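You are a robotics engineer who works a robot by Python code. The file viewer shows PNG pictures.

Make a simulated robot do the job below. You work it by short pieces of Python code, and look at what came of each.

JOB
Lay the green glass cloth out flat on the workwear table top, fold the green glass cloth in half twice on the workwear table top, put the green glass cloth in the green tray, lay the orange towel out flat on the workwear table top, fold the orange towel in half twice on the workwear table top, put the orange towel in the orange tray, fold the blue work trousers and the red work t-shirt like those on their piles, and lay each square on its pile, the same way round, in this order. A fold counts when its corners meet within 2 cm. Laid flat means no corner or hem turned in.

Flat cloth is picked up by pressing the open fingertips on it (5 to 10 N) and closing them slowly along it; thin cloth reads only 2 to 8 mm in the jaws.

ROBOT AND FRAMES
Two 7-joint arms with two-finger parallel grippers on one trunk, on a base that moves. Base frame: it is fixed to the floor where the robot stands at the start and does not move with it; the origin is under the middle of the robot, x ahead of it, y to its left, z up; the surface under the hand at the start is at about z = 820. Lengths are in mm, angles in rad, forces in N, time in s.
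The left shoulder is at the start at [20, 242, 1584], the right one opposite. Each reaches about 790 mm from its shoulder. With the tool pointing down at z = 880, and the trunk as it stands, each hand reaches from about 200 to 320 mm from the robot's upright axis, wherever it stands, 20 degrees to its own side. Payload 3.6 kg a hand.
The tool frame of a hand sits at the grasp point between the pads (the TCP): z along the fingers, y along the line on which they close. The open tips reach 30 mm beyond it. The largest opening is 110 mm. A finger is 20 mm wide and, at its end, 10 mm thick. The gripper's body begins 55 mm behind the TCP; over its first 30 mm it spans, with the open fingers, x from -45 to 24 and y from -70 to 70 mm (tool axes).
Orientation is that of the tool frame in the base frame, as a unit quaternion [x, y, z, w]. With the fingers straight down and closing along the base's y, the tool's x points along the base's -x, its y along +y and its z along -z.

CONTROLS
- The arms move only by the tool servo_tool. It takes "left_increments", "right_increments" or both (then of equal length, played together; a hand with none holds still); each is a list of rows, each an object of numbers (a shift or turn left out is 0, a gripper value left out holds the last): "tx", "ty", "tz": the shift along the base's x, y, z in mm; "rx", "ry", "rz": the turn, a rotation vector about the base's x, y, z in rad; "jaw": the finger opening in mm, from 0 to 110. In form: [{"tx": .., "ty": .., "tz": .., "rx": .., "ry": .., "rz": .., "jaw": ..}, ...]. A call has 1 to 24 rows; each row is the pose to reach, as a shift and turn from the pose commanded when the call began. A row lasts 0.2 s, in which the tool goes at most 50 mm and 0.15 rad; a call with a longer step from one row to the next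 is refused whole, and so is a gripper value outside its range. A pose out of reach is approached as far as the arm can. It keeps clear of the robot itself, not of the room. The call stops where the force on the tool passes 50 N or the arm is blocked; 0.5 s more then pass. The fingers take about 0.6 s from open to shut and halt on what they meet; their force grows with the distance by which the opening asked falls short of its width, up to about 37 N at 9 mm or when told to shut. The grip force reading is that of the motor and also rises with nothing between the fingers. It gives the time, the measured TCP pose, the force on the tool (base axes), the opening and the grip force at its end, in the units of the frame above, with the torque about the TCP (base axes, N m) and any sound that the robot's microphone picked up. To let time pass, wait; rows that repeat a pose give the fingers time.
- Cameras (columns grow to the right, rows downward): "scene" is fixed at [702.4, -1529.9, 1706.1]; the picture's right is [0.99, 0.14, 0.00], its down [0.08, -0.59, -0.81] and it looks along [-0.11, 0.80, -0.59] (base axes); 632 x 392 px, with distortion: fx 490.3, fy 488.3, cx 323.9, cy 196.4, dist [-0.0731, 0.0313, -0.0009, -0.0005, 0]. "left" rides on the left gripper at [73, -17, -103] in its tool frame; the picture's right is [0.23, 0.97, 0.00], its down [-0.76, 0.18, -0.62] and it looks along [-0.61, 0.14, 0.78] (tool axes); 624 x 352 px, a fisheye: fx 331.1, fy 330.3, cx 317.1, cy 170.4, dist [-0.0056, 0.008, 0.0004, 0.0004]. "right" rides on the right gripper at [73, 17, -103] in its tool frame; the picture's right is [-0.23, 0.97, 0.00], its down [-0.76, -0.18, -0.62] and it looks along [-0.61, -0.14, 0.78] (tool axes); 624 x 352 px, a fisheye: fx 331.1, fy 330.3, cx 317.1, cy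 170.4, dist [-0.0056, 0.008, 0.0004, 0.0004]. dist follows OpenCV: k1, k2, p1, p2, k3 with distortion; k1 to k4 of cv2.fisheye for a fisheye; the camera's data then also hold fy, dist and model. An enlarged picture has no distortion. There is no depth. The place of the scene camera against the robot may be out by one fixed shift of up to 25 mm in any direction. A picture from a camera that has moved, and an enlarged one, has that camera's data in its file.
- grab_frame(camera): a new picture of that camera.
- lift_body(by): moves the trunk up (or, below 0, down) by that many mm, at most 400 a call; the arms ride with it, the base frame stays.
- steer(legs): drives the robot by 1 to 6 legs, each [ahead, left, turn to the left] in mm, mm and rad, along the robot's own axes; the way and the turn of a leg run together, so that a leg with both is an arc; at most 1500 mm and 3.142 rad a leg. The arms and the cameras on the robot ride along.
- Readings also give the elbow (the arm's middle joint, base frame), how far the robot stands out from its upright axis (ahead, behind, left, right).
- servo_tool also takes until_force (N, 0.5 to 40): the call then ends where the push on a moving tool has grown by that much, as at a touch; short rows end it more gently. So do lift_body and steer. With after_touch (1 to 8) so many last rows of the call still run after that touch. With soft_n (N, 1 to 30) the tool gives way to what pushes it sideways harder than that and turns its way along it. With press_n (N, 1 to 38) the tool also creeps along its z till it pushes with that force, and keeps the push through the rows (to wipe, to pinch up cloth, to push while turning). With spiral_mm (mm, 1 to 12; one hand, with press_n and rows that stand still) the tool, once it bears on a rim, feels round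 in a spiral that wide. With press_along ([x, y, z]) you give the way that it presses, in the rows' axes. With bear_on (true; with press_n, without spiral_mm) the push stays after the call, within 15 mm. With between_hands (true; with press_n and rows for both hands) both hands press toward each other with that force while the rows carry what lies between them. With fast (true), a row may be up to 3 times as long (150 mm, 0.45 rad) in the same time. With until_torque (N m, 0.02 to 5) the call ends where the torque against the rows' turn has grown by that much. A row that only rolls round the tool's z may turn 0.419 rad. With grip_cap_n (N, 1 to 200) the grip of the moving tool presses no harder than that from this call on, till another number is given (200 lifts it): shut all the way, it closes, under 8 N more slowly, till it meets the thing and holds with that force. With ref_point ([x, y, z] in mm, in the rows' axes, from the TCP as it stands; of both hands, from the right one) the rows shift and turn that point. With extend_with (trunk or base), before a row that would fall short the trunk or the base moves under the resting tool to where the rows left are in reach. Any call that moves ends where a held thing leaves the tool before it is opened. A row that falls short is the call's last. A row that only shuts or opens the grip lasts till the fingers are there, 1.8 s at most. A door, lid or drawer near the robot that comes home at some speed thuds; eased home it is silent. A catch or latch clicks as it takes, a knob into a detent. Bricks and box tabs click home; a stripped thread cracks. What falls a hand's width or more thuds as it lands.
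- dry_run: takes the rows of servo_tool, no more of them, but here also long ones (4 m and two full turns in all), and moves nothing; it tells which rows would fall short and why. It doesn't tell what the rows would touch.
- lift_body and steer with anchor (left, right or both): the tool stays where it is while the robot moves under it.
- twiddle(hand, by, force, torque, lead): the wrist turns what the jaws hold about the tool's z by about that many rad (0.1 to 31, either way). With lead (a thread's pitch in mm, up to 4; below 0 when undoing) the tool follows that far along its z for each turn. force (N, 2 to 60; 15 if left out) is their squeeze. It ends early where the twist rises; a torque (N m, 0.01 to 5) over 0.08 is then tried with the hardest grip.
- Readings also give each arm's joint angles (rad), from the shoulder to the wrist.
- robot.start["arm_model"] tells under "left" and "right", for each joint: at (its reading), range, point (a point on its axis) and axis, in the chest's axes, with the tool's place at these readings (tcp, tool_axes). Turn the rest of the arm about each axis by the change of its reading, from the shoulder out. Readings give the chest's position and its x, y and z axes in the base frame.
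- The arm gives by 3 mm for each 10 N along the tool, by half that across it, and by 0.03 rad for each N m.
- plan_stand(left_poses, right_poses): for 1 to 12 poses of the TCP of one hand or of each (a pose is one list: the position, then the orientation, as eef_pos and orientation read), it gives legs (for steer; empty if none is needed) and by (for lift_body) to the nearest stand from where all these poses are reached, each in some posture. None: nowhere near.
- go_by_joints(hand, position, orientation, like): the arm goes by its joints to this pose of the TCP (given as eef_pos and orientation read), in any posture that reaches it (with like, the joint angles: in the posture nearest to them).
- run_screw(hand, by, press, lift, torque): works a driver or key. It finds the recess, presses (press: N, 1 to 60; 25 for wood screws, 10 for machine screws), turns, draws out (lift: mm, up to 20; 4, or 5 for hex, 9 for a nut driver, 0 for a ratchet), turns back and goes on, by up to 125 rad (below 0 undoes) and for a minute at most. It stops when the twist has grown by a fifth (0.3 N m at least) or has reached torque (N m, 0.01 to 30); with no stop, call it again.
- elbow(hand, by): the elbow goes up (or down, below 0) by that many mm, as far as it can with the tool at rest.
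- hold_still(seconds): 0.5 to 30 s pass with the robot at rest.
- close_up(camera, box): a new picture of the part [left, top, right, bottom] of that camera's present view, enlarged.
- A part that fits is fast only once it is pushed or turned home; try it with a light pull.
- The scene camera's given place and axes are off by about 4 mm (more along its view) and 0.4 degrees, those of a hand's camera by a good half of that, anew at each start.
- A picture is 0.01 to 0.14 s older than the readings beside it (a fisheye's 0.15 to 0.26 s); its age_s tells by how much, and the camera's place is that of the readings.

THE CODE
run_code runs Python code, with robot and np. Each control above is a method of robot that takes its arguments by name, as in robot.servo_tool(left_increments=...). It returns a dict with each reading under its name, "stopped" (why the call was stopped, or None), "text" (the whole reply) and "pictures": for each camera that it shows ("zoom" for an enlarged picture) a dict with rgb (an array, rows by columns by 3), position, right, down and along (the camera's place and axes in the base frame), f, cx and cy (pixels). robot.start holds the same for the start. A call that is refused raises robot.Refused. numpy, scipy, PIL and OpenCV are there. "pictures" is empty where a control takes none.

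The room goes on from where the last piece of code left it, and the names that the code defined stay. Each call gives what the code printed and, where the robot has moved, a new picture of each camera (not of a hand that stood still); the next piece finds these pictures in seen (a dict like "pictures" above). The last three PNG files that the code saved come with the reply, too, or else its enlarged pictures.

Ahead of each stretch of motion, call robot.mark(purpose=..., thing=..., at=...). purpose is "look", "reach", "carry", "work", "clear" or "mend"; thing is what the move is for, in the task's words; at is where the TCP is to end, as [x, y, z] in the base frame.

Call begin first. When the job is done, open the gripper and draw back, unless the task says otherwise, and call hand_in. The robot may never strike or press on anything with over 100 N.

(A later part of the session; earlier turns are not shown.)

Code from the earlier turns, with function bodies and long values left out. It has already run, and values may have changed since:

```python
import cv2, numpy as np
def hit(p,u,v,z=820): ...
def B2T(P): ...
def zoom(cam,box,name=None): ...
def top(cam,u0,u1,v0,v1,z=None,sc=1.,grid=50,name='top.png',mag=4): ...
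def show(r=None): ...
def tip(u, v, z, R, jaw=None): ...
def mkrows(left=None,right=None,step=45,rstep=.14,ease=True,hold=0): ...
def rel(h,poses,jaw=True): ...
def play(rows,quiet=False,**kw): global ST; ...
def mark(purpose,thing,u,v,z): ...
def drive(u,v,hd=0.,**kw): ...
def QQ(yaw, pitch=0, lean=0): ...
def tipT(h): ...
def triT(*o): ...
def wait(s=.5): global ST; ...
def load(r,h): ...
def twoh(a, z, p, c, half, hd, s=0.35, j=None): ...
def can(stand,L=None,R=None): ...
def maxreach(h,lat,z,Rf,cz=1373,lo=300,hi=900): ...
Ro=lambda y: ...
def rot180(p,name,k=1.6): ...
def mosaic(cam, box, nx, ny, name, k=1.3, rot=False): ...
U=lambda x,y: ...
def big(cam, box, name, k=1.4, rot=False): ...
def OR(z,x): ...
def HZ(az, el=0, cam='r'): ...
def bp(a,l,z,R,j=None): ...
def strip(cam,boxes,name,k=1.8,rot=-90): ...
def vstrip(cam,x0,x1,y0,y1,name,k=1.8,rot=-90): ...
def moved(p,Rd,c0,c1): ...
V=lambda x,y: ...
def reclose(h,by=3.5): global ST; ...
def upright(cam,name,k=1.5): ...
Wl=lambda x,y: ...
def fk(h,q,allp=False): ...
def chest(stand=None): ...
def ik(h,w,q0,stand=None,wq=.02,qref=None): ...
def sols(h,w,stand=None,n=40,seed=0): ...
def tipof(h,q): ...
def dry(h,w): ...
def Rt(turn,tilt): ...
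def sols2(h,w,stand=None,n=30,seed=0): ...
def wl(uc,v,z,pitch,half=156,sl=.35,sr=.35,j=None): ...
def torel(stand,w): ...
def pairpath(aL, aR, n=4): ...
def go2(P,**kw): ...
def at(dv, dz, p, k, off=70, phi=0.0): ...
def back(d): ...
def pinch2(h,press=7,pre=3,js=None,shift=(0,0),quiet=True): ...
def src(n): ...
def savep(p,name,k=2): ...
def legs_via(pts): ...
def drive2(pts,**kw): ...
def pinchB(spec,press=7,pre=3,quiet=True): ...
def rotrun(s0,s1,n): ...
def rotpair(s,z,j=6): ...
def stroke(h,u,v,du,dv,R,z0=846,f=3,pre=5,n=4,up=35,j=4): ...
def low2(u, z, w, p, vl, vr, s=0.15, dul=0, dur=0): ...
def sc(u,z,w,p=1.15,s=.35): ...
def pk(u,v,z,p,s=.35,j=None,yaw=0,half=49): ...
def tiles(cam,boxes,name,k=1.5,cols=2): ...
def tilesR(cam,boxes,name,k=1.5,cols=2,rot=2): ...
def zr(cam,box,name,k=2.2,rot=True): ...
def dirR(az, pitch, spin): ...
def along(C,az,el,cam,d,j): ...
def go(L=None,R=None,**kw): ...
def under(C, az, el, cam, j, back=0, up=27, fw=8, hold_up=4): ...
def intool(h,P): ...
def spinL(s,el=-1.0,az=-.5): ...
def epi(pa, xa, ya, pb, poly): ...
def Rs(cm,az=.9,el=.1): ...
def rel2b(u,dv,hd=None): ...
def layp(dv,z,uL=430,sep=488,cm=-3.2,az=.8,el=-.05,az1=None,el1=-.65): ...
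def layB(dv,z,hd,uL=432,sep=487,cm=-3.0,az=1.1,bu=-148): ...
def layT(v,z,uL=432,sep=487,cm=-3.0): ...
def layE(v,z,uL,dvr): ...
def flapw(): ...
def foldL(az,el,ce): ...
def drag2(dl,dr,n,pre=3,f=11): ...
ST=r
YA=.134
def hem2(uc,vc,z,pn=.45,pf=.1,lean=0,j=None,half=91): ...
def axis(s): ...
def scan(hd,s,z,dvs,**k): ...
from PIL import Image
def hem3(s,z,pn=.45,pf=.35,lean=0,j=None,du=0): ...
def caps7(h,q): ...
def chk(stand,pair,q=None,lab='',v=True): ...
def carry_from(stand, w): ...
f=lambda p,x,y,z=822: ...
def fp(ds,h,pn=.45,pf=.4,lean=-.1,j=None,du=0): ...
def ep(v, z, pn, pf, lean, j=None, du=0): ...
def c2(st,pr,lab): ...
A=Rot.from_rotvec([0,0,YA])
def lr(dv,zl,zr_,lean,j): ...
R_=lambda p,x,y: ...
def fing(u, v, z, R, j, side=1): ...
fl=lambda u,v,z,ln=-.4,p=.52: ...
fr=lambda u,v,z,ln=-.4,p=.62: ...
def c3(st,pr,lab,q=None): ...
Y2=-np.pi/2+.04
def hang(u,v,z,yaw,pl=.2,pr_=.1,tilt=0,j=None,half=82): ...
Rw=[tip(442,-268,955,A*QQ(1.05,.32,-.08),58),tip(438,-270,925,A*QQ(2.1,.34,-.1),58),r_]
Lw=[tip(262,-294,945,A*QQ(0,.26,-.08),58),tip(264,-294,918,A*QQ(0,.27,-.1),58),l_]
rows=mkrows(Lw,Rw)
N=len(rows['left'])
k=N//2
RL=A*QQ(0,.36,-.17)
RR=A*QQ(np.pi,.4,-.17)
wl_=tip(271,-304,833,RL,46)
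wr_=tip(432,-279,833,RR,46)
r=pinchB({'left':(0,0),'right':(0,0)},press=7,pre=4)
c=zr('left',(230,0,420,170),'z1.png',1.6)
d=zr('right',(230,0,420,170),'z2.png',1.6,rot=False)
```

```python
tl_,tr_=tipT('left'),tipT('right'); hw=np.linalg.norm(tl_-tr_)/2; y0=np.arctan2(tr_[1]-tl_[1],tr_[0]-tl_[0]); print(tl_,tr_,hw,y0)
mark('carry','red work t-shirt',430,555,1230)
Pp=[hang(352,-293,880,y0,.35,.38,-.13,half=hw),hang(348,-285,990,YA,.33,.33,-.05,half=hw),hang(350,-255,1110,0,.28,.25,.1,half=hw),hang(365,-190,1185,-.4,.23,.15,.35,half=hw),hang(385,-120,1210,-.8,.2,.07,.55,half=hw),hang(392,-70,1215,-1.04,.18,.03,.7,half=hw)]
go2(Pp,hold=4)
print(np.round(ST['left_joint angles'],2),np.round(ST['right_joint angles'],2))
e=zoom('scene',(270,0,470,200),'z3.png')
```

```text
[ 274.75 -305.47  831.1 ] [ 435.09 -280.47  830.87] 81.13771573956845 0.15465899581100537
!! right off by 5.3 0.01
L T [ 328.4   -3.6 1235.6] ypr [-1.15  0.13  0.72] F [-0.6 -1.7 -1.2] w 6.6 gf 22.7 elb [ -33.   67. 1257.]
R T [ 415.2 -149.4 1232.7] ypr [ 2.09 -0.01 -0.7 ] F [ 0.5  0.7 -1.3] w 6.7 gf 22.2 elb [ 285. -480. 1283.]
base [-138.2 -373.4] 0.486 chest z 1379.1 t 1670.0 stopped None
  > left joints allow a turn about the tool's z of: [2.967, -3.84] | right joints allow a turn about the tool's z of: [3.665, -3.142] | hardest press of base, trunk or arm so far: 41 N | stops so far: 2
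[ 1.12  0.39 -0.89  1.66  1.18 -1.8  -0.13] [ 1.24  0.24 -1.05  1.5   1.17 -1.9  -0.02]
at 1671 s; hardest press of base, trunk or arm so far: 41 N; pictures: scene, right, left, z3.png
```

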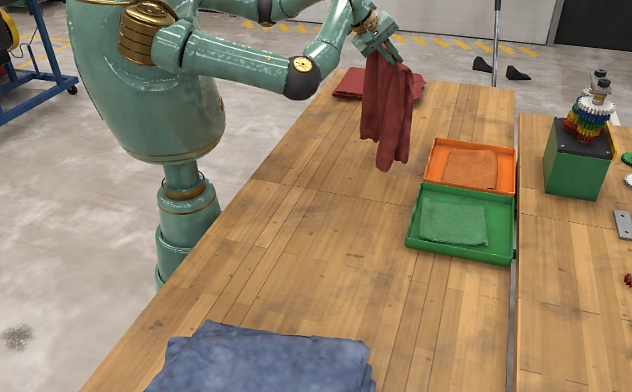

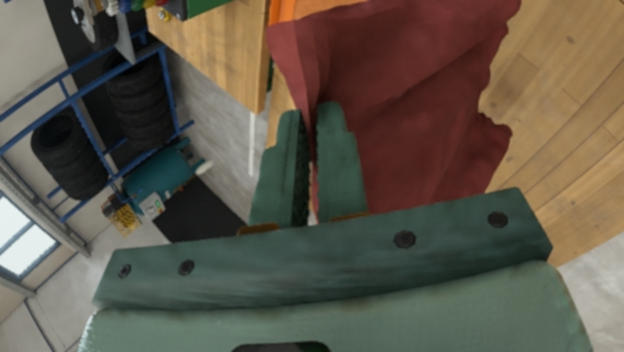

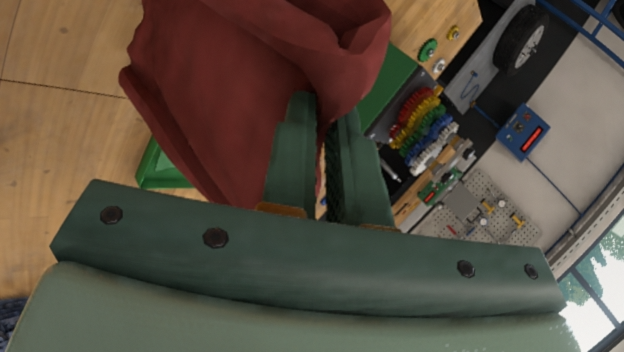

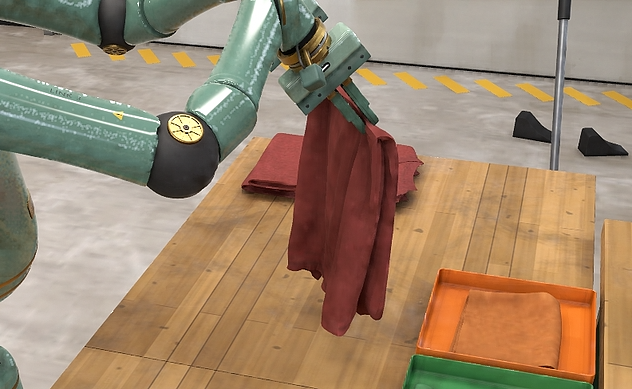

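```python
e=zoom('scene',(335,80,445,185),'z3.png')
c=zr('left',(90,0,400,230),'z1.png',2.2,rot=False); d=zr('right',(250,0,560,230),'z2.png',2.2,rot=False)
print(tipT('left'),tipT('right'))
```

```text
[ 347.57    1.83 1213.2 ] [ 432.25 -140.14 1209.79]
at 1672 s; hardest press of base, trunk or arm so far: 41 N; pictures: z3.png, z1.png, z2.png
```

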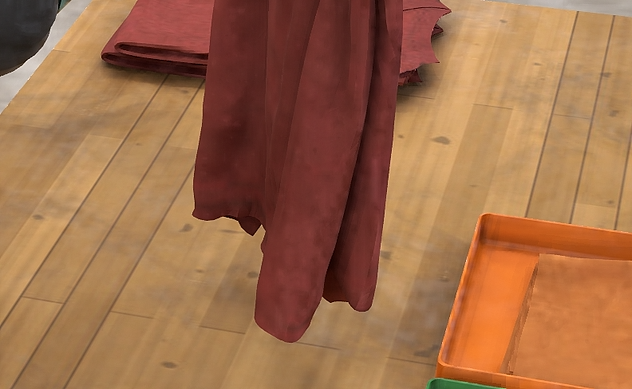

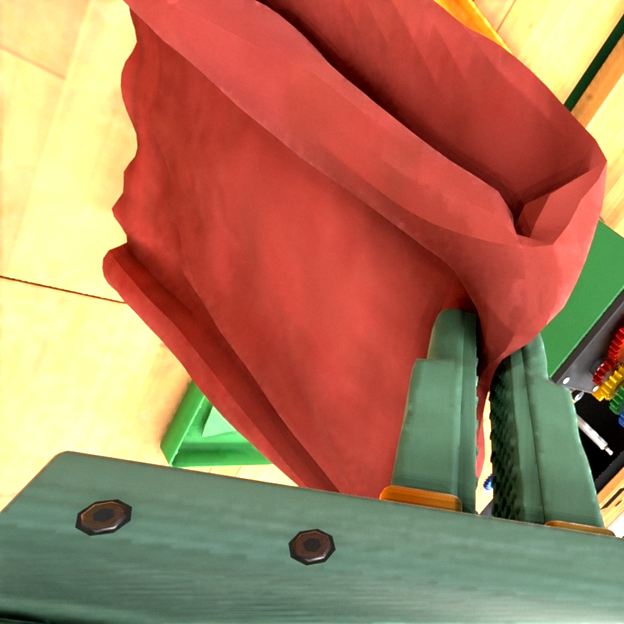

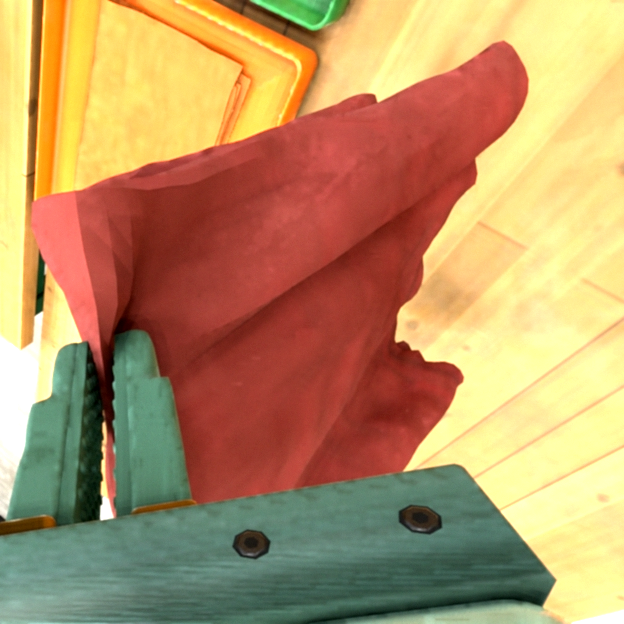

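```python
def inpk(P):
    l,r=tipT('left'),tipT('right'); m=(l+r)/2; n=(l-r)[:2]; n/=np.linalg.norm(n); fw=np.array([n[1],-n[0]]); d_=np.array(P)-m
    return np.round([d_[:2]@fw,d_[:2]@n,d_[2]])
for lab,o in dict(rc=((e,292,341),(d,503,43)),rc2=((e,257,322),(d,527,90)),rc3=((e,292,341),(c,105,262)),rs=((e,367,309),(d,374,96)),lc=((e,194,213),(d,461,378)),lc2=((e,252,235),(d,402,343)),mid=((e,262,250),(d,474,170))).items():
    X,res=triT(*o); print(lab,X,res,inpk(X))
```

```text
rc [ 419.7 -179.3  889.2] [3. 3.] [ -31. -110. -322.]
rc2 [ 390.5 -168.1  895.3] [0.2 0.2] [ -50.  -85. -316.]
rc3 [ 409.2 -166.1  876.5] [11.3 11.3] [ -33.  -93. -335.]
rs [ 469.2 -134.   900.6] [5.2 5.2] [  35.  -96. -311.]
lc [292.    4.  888.4] [0.7 0.7] [ -47.  113. -323.]
lc2 [342.6  20.4 865.3] [0.2 0.2] [   5.  101. -346.]
mid [ 385.4 -140.5  946.8] [0.2 0.2] [ -40.  -59. -265.]
at 1672 s; hardest press of base, trunk or arm so far: 41 N; pictures: none, as the robot has not moved
```

```python
hw=81.5
pr=hang(385,-62,1245,-1.045,.2,.28,.55,half=hw)
q0={h:np.array(ST[h+'_joint angles']) for h in('left','right')}; q=c3(None,pr,'carry')
S=(-200,500,0,1378)
for u,z,t in[(455,1205,.6),(400,1160,.5),(300,1060,.4),(220,975,.35),(125,885,.3)]:
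    q=c3(S,hang(u,556-(455-u)*.04,z,Y2,.25,.28,t,half=hw),f'lay{u}',q)
go2([pr],step=25,quiet=True)
drive(-200,500,0)
wait(1.)
print(tipT('left'),tipT('right'))
e=zoom('scene',(320,0,470,130),'z3.png')
c=zr('left',(90,0,400,230),'z1.png',2.,rot=False); d=zr('right',(250,0,560,230),'z2.png',2.,rot=False)
```

```text
carry l [ 1.25  0.37 -0.85  1.52  1.48 -1.95 -0.12] e0 sc31 | r [ 1.43  0.01 -1.1   1.17  1.41 -2.29  0.16] e0 sc14 |  mut 50
      elbows [309. 335. -77.] [ 331. -220.  -31.]
lay455 l [ 1.17  0.37 -0.83  1.3   1.32 -1.63 -0.47] e0 sc45 | r [ 1.46 -0.17 -1.26  0.7   1.18 -1.79 -0.15] e0 sc36 |  mut 59
      elbows [302. 335. -98.] [ 322. -162.  -25.]
lay400 l [ 1.07  0.46 -0.88  1.51  1.4  -1.71 -0.31] e0 sc41 | r [ 1.37 -0.04 -1.32  1.02  1.36 -2.01  0.09] e0 sc23 |  mut 59
      elbows [ 282.  361. -124.] [ 325. -201.  -56.]
lay300 l [ 0.8   0.6  -0.94  1.82  1.31 -1.66 -0.14] e0 sc39 | r [ 1.2   0.1  -1.47  1.41  1.46 -2.12  0.43] e0 sc11 |  mut 59
      elbows [ 226.  398. -176.] [ 312. -243. -112.]
lay220 l [ 0.56  0.66 -1.01  1.95  1.09 -1.53 -0.09] e0 sc42 | r [ 1.03  0.14 -1.59  1.55  1.37 -2.1   0.59] e0 sc11 |  mut 59
      elbows [ 172.  414. -212.] [ 287. -257. -162.]
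lay125 l [ 0.31  0.69 -1.11  1.97  0.79 -1.34 -0.06] e0 sc46 | r [ 0.82  0.15 -1.72  1.6   1.19 -2.04  0.71] e0 sc17 |  mut 59
      elbows [ 111.  421. -240.] [ 246. -259. -215.]
L T [ 391.2  615.3 1268.7] ypr [-1.63  0.16  0.57] F [ 1. -0. -1.] w 6.6 gf 23.1 elb [ 113.  834. 1290.]
R T [ 398.8  454.5 1269.7] ypr [ 1.46 -0.24 -0.57] F [ 0.4  0.2 -1. ] w 6.7 gf 22.5 elb [ 135.  280. 1335.]
base [-202.2  496.8] 0.002 chest z 1379.4 t 1679.0 stopped None
  > hardest press of base, trunk or arm so far: 41 N | stops so far: 2
[ 406.97  609.54 1243.51] [ 414.81  446.01 1246.26]
at 1680 s; hardest press of base, trunk or arm so far: 41 N; pictures: scene, right, left, z3.png, z1.png, z2.png
```

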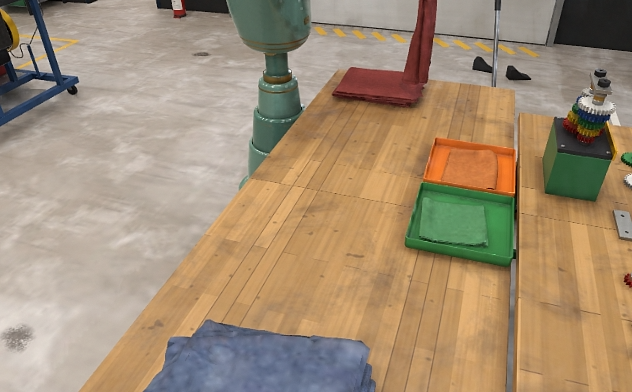

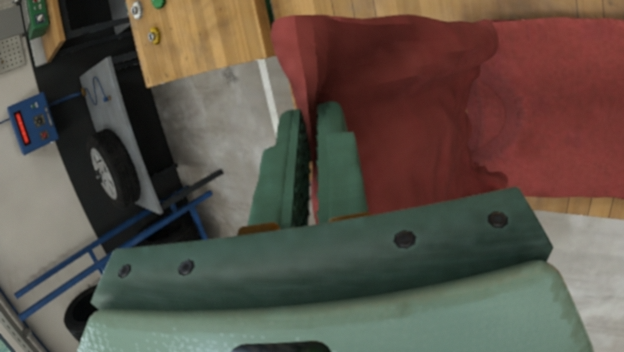

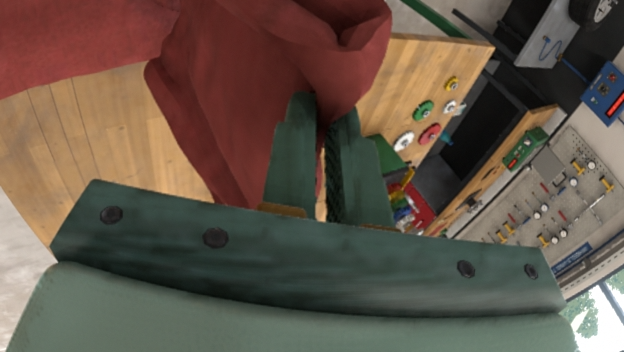

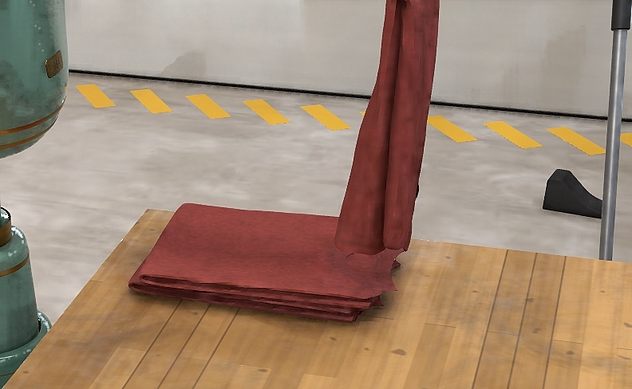

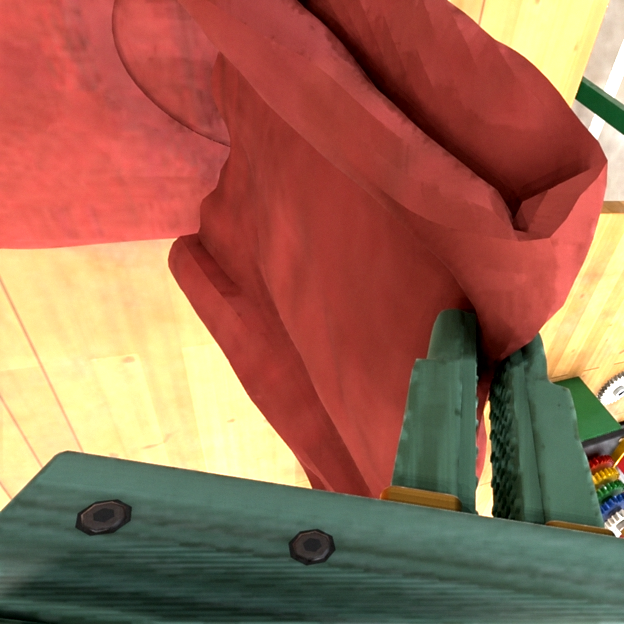

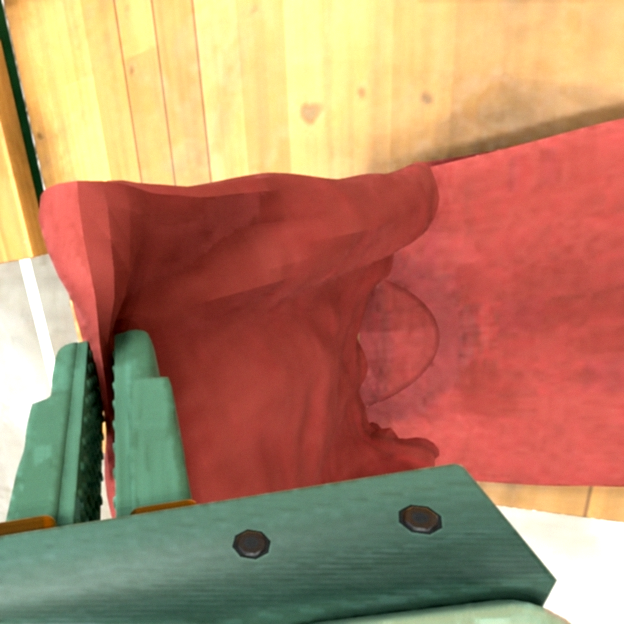

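```python
tl=top('right',30,500,340,760,z=857,sc=2,name='z1.png',mag=3)
tl=top('left',30,500,340,760,z=857,sc=2,name='z2.png',mag=3)
tl=top('scene',30,500,340,760,z=857,sc=2,name='z3.png')
```

```text
at 1680 s; hardest press of base, trunk or arm so far: 41 N; pictures: z1.png, z2.png, z3.png
```

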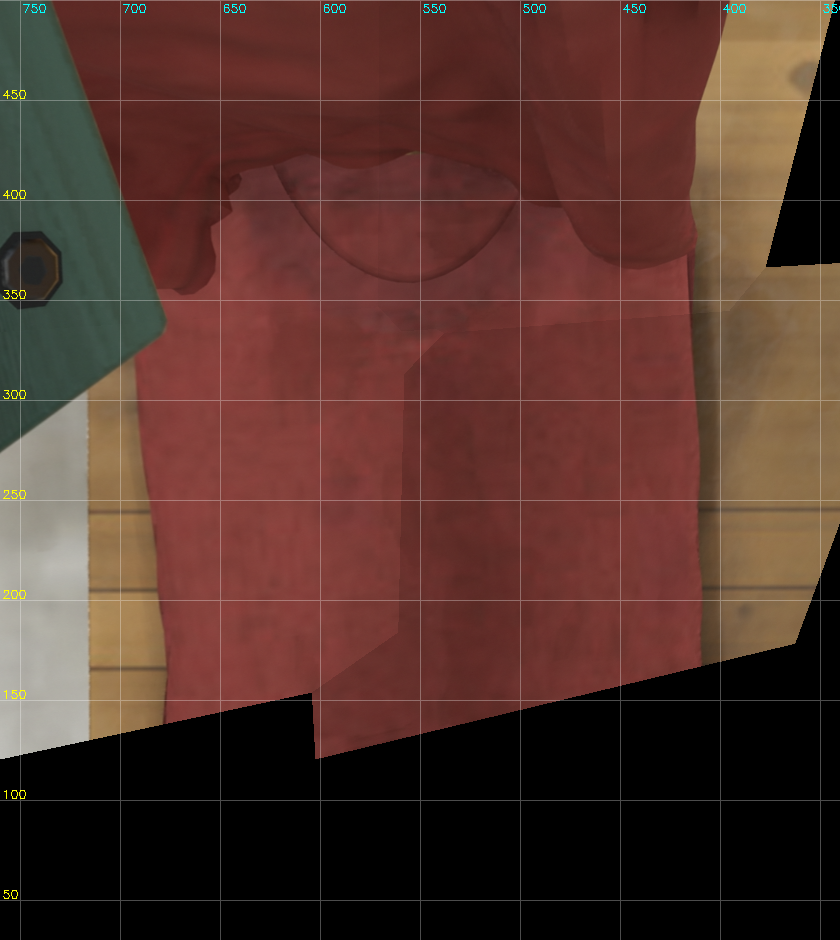

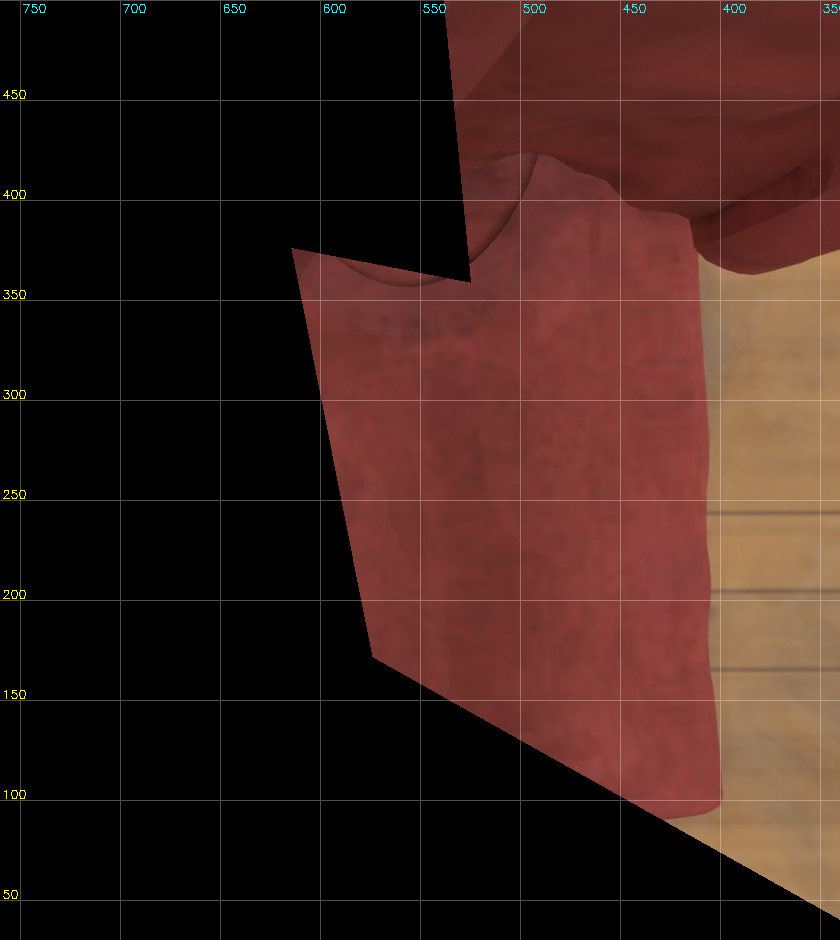

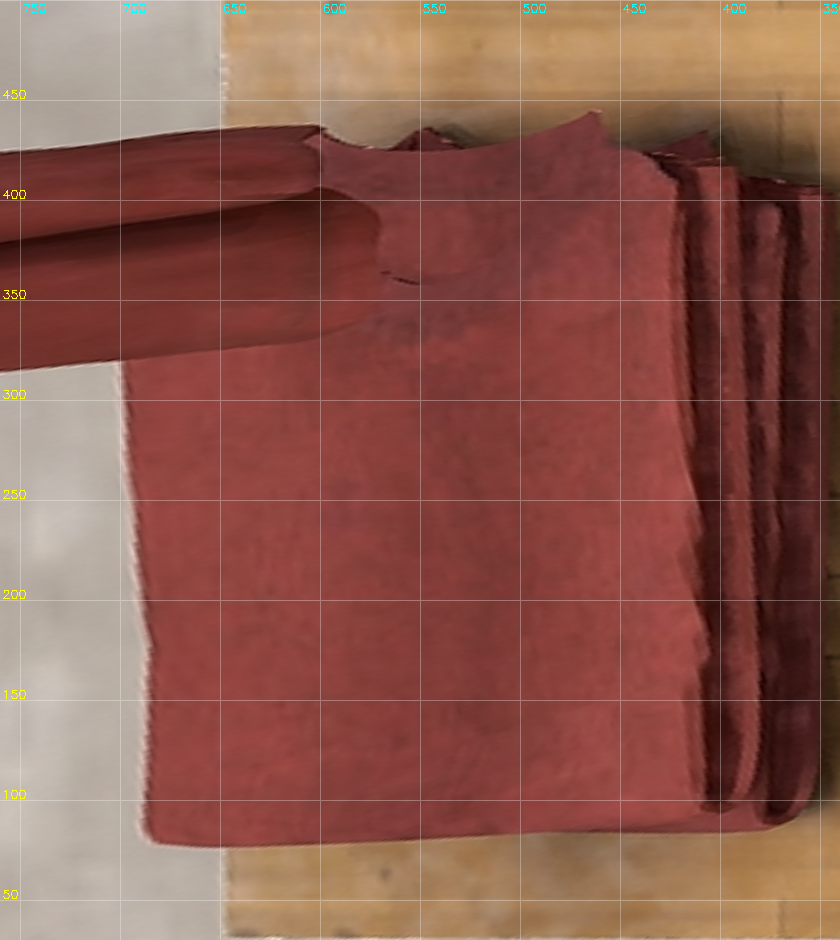

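```python
Y2=-np.pi/2+.04
def ly(u,z,t,j=None,dv=0,pl=.25,pr_=.28): return hang(u,556-(420-u)*.045+dv,z,Y2,pl,pr_,t,j,half=hw)
mark('carry','red work t-shirt',122,543,915)
go2([ly(448,1222,.58),ly(440,1198,.56),ly(408,1170,.5),ly(360,1130,.42)],step=25,hold=3)
e=zoom('scene',(325,20,455,120),'z3.png')
c=zr('left',(60,0,400,230),'z1.png',2.,rot=False); d=zr('right',(250,0,590,230),'z2.png',2.,rot=False)
```

```text
L T [ 343.7  640.  1156.7] ypr [-1.64  0.23  0.43] F [ 0.3 -0.1 -1.2] w 6.6 gf 22.6 elb [  69.  874. 1229.]
R T [ 351.2  478.2 1156.3] ypr [ 1.49 -0.25 -0.44] F [ 0.2  0.8 -0.7] w 6.6 gf 21.9 elb [ 122.  288. 1271.]
base [-202.2  496.7] 0.002 chest z 1379.6 t 1682.9 stopped None
  > left joints allow a turn about the tool's z of: [2.793, -3.665] | right joints allow a turn about the tool's z of: [3.142, -3.142] | hardest press of base, trunk or arm so far: 41 N | stops so far: 2
at 1683 s; hardest press of base, trunk or arm so far: 41 N; pictures: scene, right, left, z3.png, z1.png, z2.png
```

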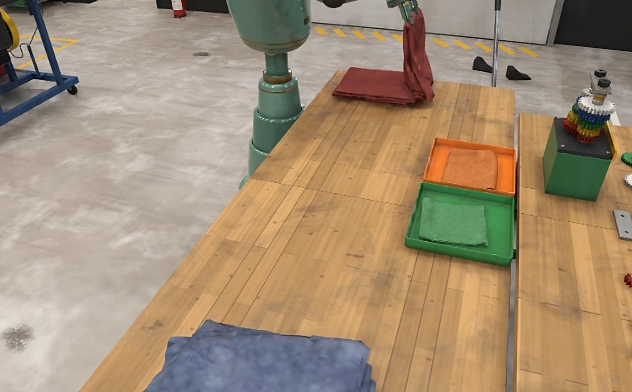

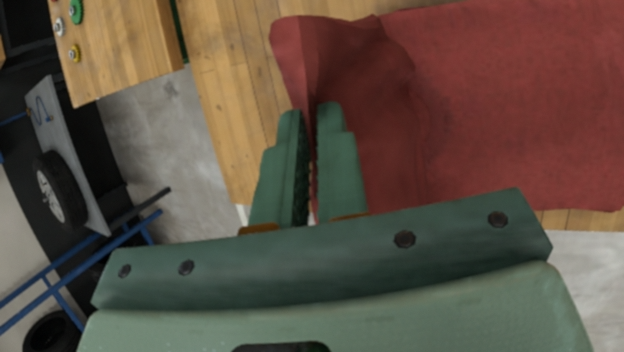

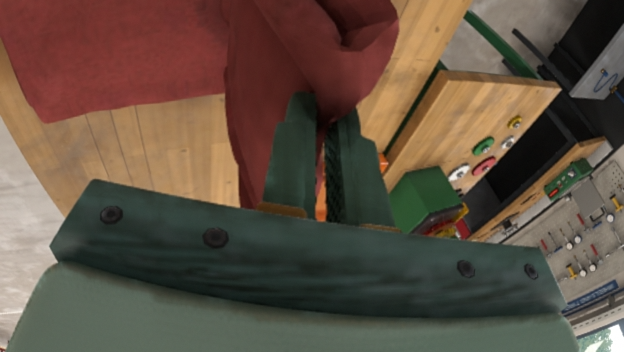

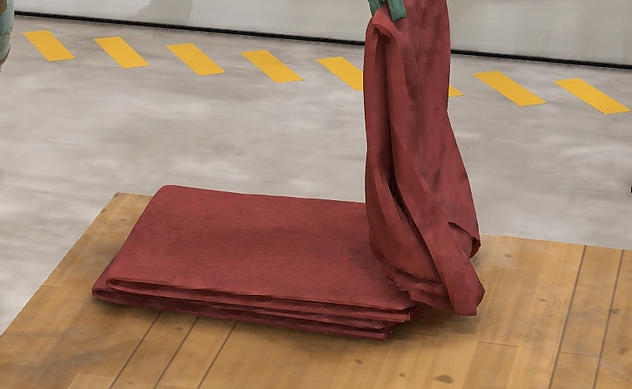

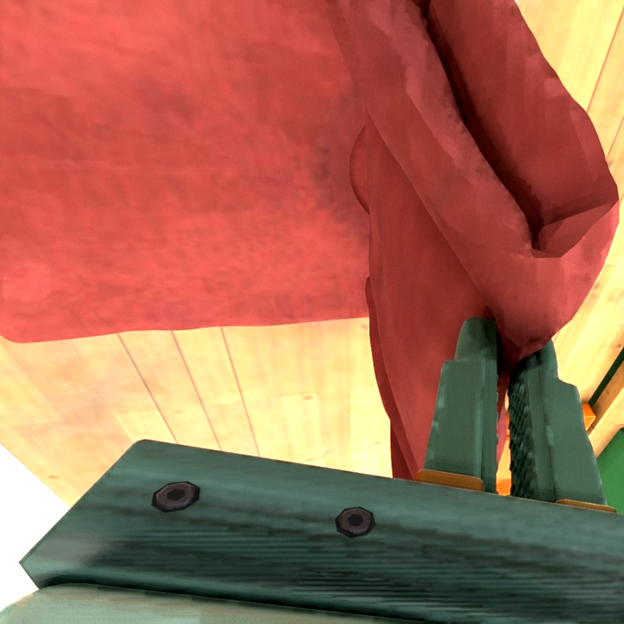

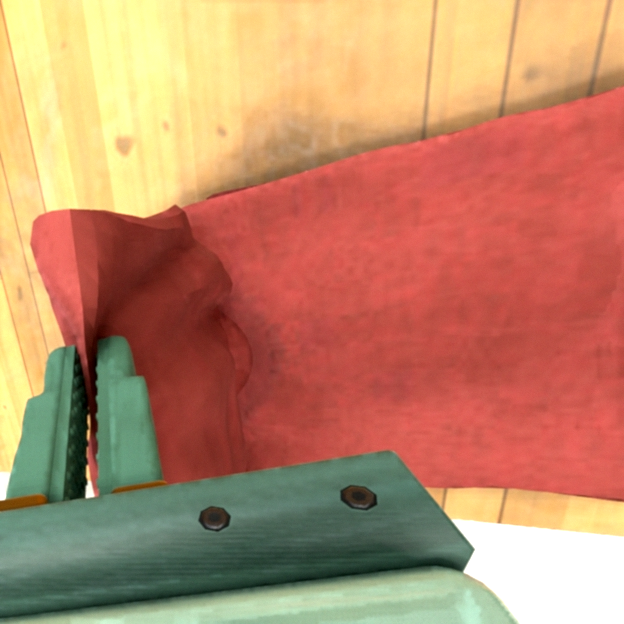

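```python
e=zoom('scene',(385,65,450,108),'z3.png')
x=np.array(Image.open('z3.png')).astype(float); Image.fromarray(np.clip((x-15)*2.2,0,255).astype(np.uint8)).resize((1264,778),Image.LANCZOS).save('z3.png')
d=zr('right',(340,0,460,110),'z2.png',2.4,rot=False)
```

```text
at 1683 s; hardest press of base, trunk or arm so far: 41 N; pictures: z3.png, z2.png
```

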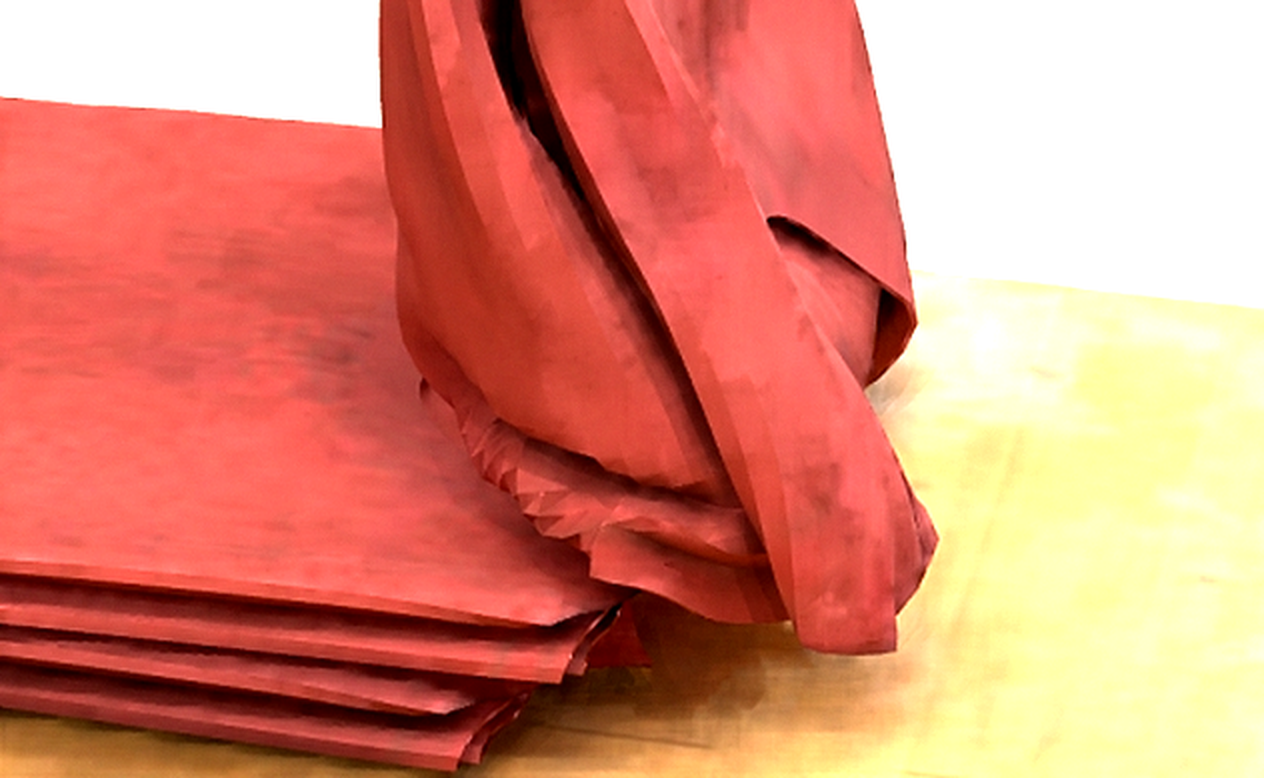

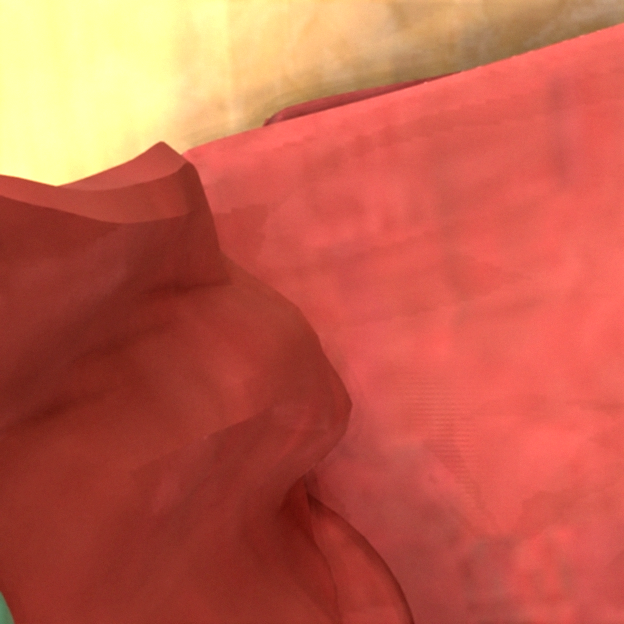

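```python
mark('mend','red work t-shirt',170,230,875)
go2([ly(395,1175,.45),ly(410,1240,.45)],step=35,quiet=True)
drive(-165,172,0)
def lt(u,z,t,j=None): return hang(u,232,z,-np.pi/2,.25,.28,t,j,half=hw)
Pp=[lt(492,1195,.62),lt(485,1165,.6),lt(440,1135,.5),lt(380,1090,.4),lt(300,1010,.3),lt(225,925,.25),lt(175,868,.25),lt(160,846,.25)]
go2(Pp,step=35,hold=3)
e=zoom('scene',(305,70,445,160),'z3.png')
tl=top('scene',60,540,40,420,z=835,sc=2,name='z2.png')
```

```text
L T [ 429.1  322.6 1265.2] ypr [-1.65  0.23  0.46] F [-0.9 -0.8 -1.4] w 6.6 gf 22.7 elb [ 149.  527. 1296.]
R T [ 437.4  159.6 1266.4] ypr [ 1.48 -0.25 -0.47] F [ 0.8  0.3 -1. ] w 6.6 gf 22.0 elb [ 167.    3. 1350.]
base [-165.3  177.5] -0.007 chest z 1380.1 t 1687.8 stopped None
  > hardest press of base, trunk or arm so far: 41 N | stops so far: 2
L T [153.1 319.9 874.3] ypr [-1.64  0.24  0.26] F [1.3 0.2 0.2] w 6.7 gf 23.0 elb [ -64.  591. 1128.]
R T [152.7 158.6 874.6] ypr [ 1.5  -0.27 -0.26] F [-0.1 -0.5  0.6] w 6.6 gf 21.9 elb [  38.  -61. 1121.]
base [-165.3  177.6] -0.007 chest z 1379.7 t 1692.3 stopped None
  > left joints allow a turn about the tool's z of: [3.84, -2.967] | right joints allow a turn about the tool's z of: [2.269, -3.665] | hardest press of base, trunk or arm so far: 41 N | stops so far: 2
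at 1693 s; hardest press of base, trunk or arm so far: 41 N; pictures: scene, right, left, z3.png, z2.png
```

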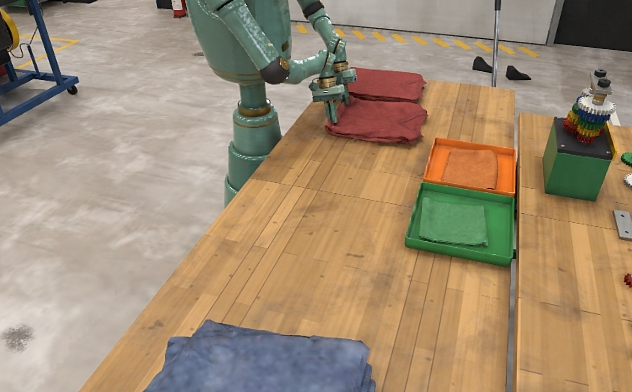

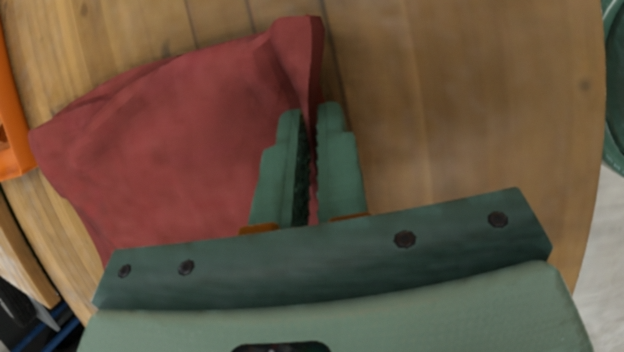

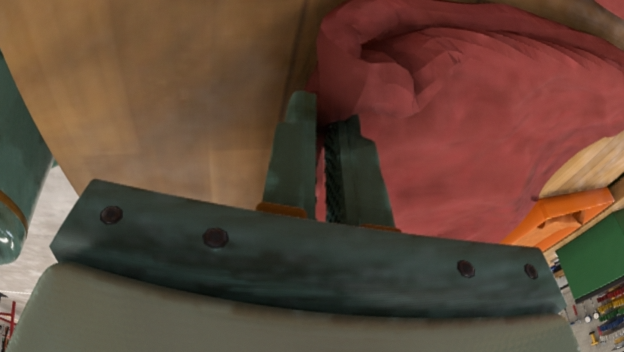

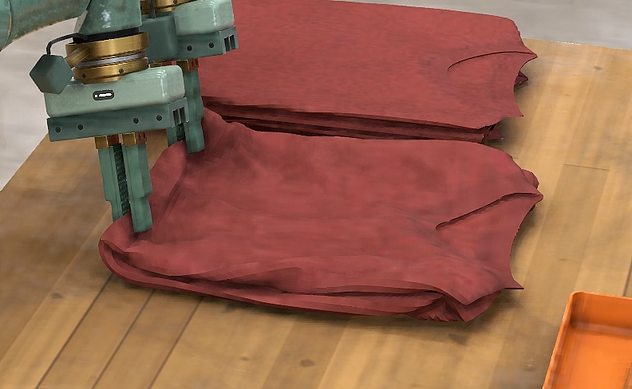

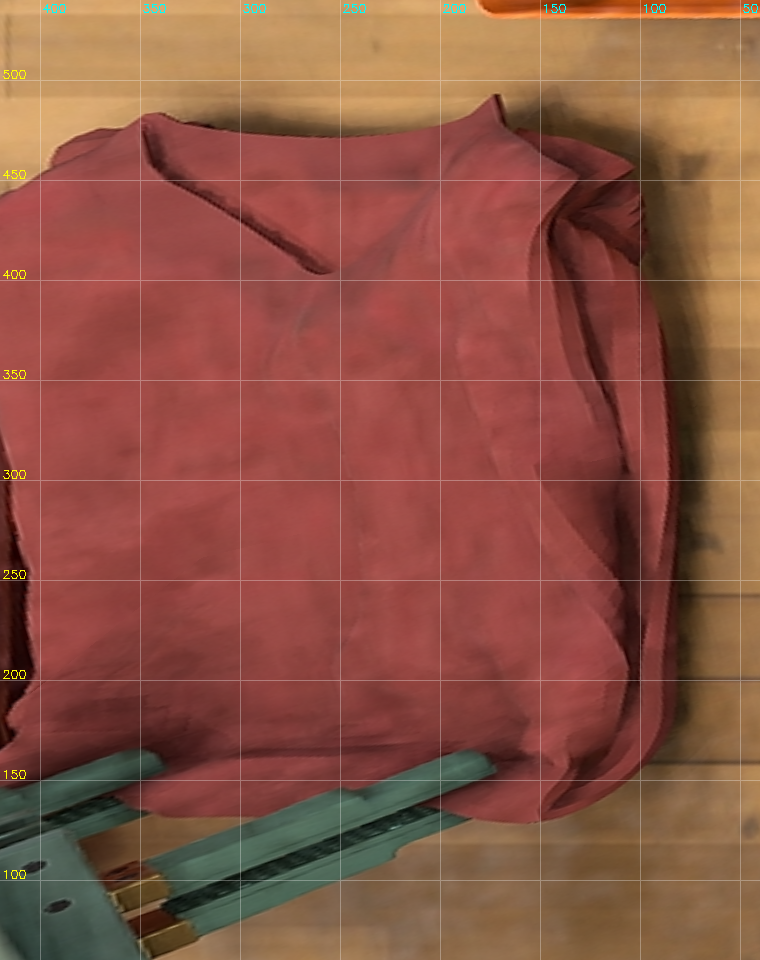

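```python
mark('mend','red work t-shirt',135,232,915)
RL=QQ(-np.pi/2,.15,0); RR=QQ(np.pi/2,.15,0)
a=lt(158,846,.25,30); b=lt(132,856,.2,44)
go([a[0],b[0],tip(130,345,895,RL,48)],[a[1],b[1],tip(130,120,895,RR,48)],step=22,hold=3)
e=zoom('scene',(305,70,445,160),'z3.png')
c=zr('left',(180,0,460,170),'z1.png',1.7,rot=False); d=zr('right',(180,0,460,170),'z2.png',1.7,rot=False)
```

```text
L T [126.4 344.9 925.2] ypr [-1.57  0.    0.15] F [ 0.7 -0.1 -0.4] w 47.6 gf 0.1 elb [ -53.  591. 1130.]
R T [126.1 119.4 925.7] ypr [ 1.57  0.   -0.15] F [ 0.1 -0.3  0.4] w 48.4 gf 0.2 elb [  29. -163. 1130.]
base [-165.3  177.6] -0.007 chest z 1381.0 t 1694.2 stopped None
  > left joints allow a turn about the tool's z of: [3.84, -3.142] | right joints allow a turn about the tool's z of: [3.316, -4.014] | hardest press of base, trunk or arm so far: 41 N | stops so far: 2
at 1694 s; hardest press of base, trunk or arm so far: 41 N; pictures: scene, right, left, z3.png, z1.png, z2.png
```

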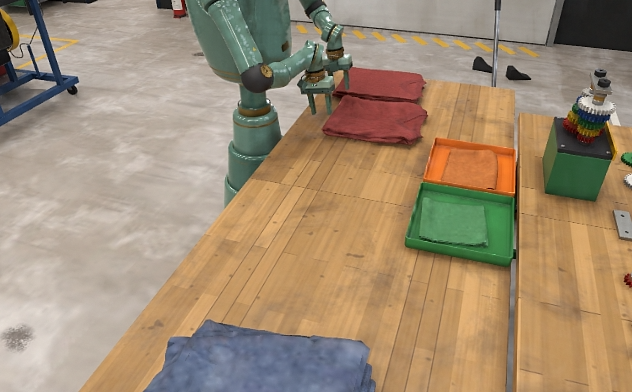

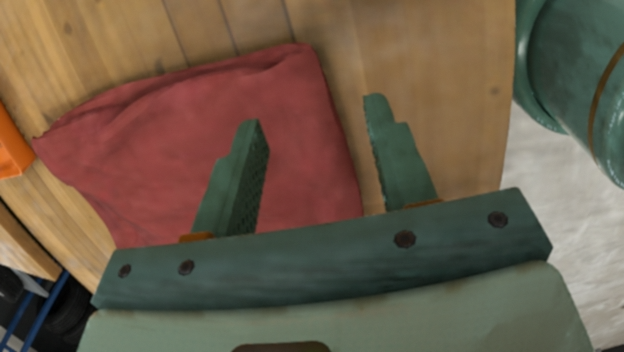

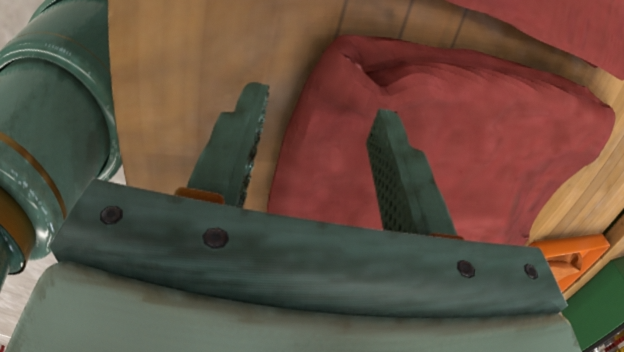

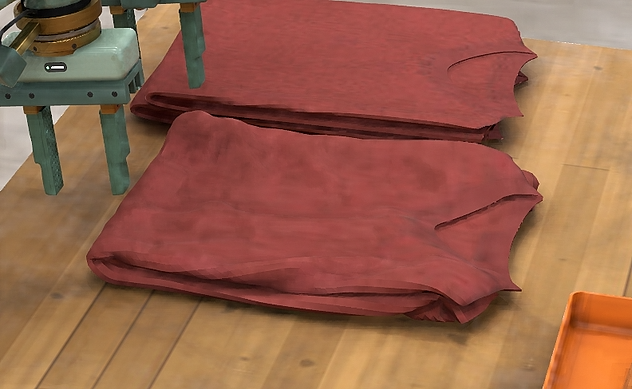

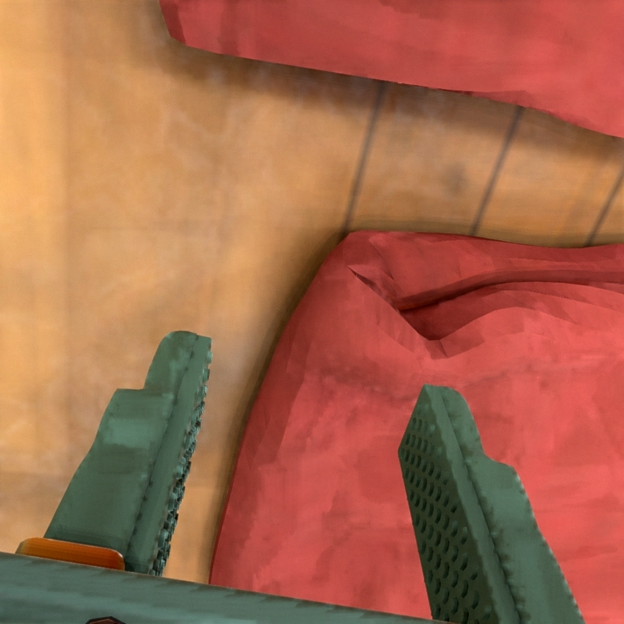

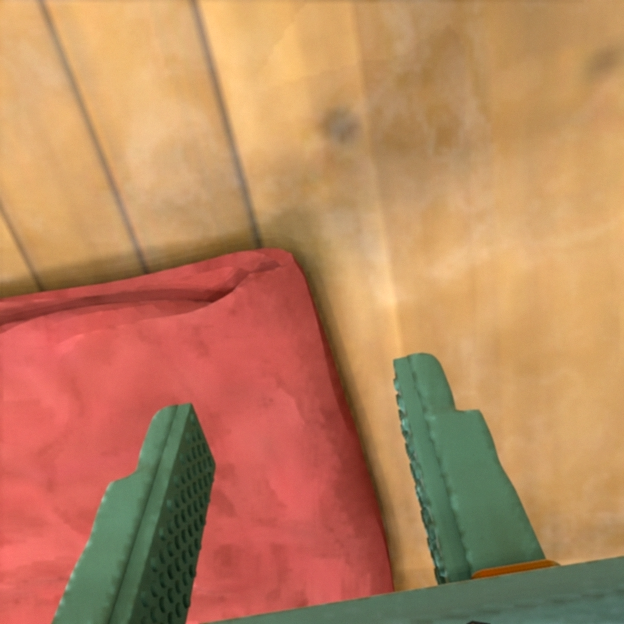

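```python
tl=top('right',90,520,50,330,z=836,sc=2.2,name='z1.png',mag=3)
tl=top('left',90,520,150,430,z=836,sc=2.2,name='z2.png',mag=3)
e2=zoom('scene',(385,95,440,150),'z3.png')
g=lambda p,x,y,z:B2T(hit(p,x,y,z)).round()
print('L',[g(c,x,y,833) for x,y in[(345,235),(285,320),(245,430),(210,580),(480,237),(620,245)]],g(c,435,340,850))
print('R',[g(d,x,y,830) for x,y in[(292,253),(330,350),(370,480),(393,590),(150,272),(0,300)]],g(d,235,295,842))
```

```text
L [array([147., 365., 833.]), array([135., 336., 833.]), array([129., 293., 833.]), array([128., 214., 833.]), array([189., 372., 833.]), array([236., 379., 833.])] [179. 345. 850.]
R [array([138., 100., 830.]), array([133., 135., 830.]), array([129., 192., 830.]), array([129., 257., 830.]), array([187.,  98., 830.]), array([245.,  97., 830.])] [156. 106. 842.]
at 1694 s; hardest press of base, trunk or arm so far: 41 N; pictures: z1.png, z2.png, z3.png
```

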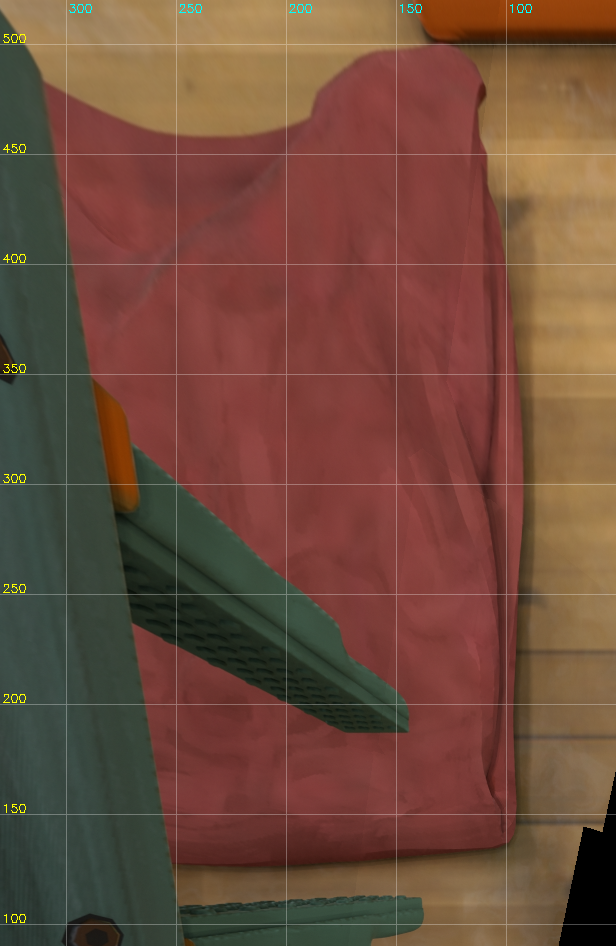

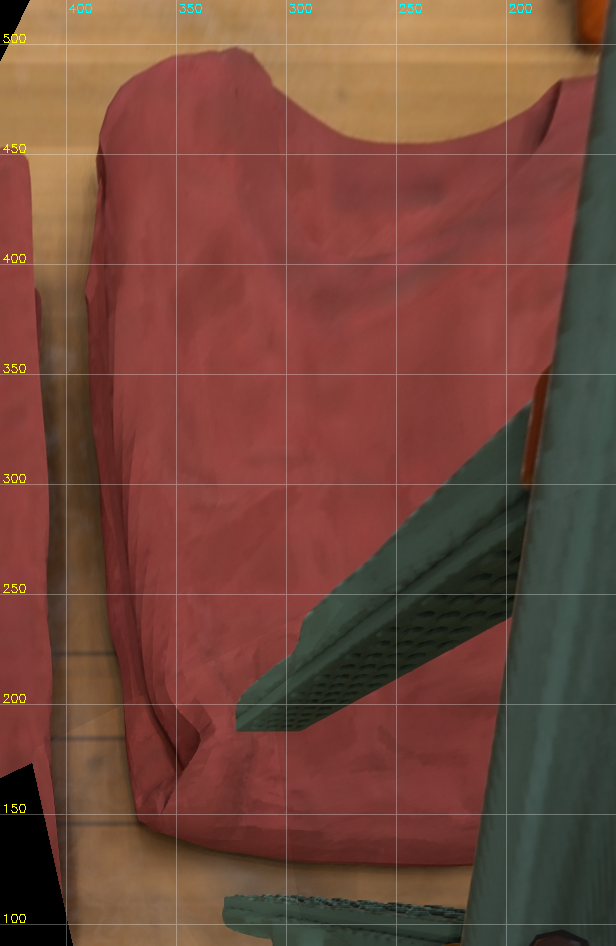

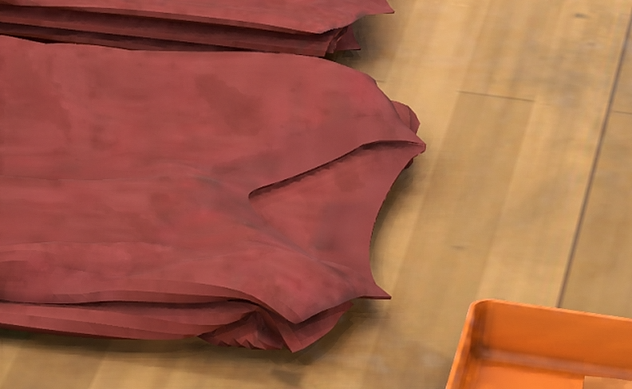

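```python
RL=QQ(-np.pi/2,.17,0); RR=QQ(np.pi/2,.17,0)
mark('mend','red work t-shirt',150,230,860)
go([tip(147,339,862,RL,48),tip(151,338,831,RL,47)],[tip(145,122,862,RR,48),tip(149,122,831,RR,47)],step=25,quiet=True)
r=pinchB({'left':(0,0),'right':(0,0)},press=7,pre=4); print(r['stopped'])
wait(.5); show()
c=zr('left',(230,0,420,170),'z1.png',1.8,rot=False); d=zr('right',(230,0,420,170),'z2.png',1.8,rot=False)
e=zoom('scene',(305,70,445,160),'z3.png')
```

```text
left: Fz -5.6 y-load 5 tipz 829.37 roll 0.176 w 7.9 gf 25.6
right: Fz -5.9 y-load -3 tipz 829.14 roll -0.170 w 7.0 gf 20.5
None
L T [146.7 337.4 858.9] ypr [-1.57  0.    0.18] F [ 1.5 -0.1  6.8] w 7.9 gf 25.5 elb [ -50.  567. 1114.]
R T [146.7 121.8 858.7] ypr [ 1.58 -0.   -0.17] F [2.2 0.6 7. ] w 7.0 gf 21.1 elb [  21. -141. 1123.]
base [-165.3  177.6] -0.007 chest z 1381.0 t 1700.0 stopped None
  > hardest press of base, trunk or arm so far: 41 N | stops so far: 2
at 1700 s; hardest press of base, trunk or arm so far: 41 N; pictures: scene, right, left, z1.png, z2.png, z3.png
```

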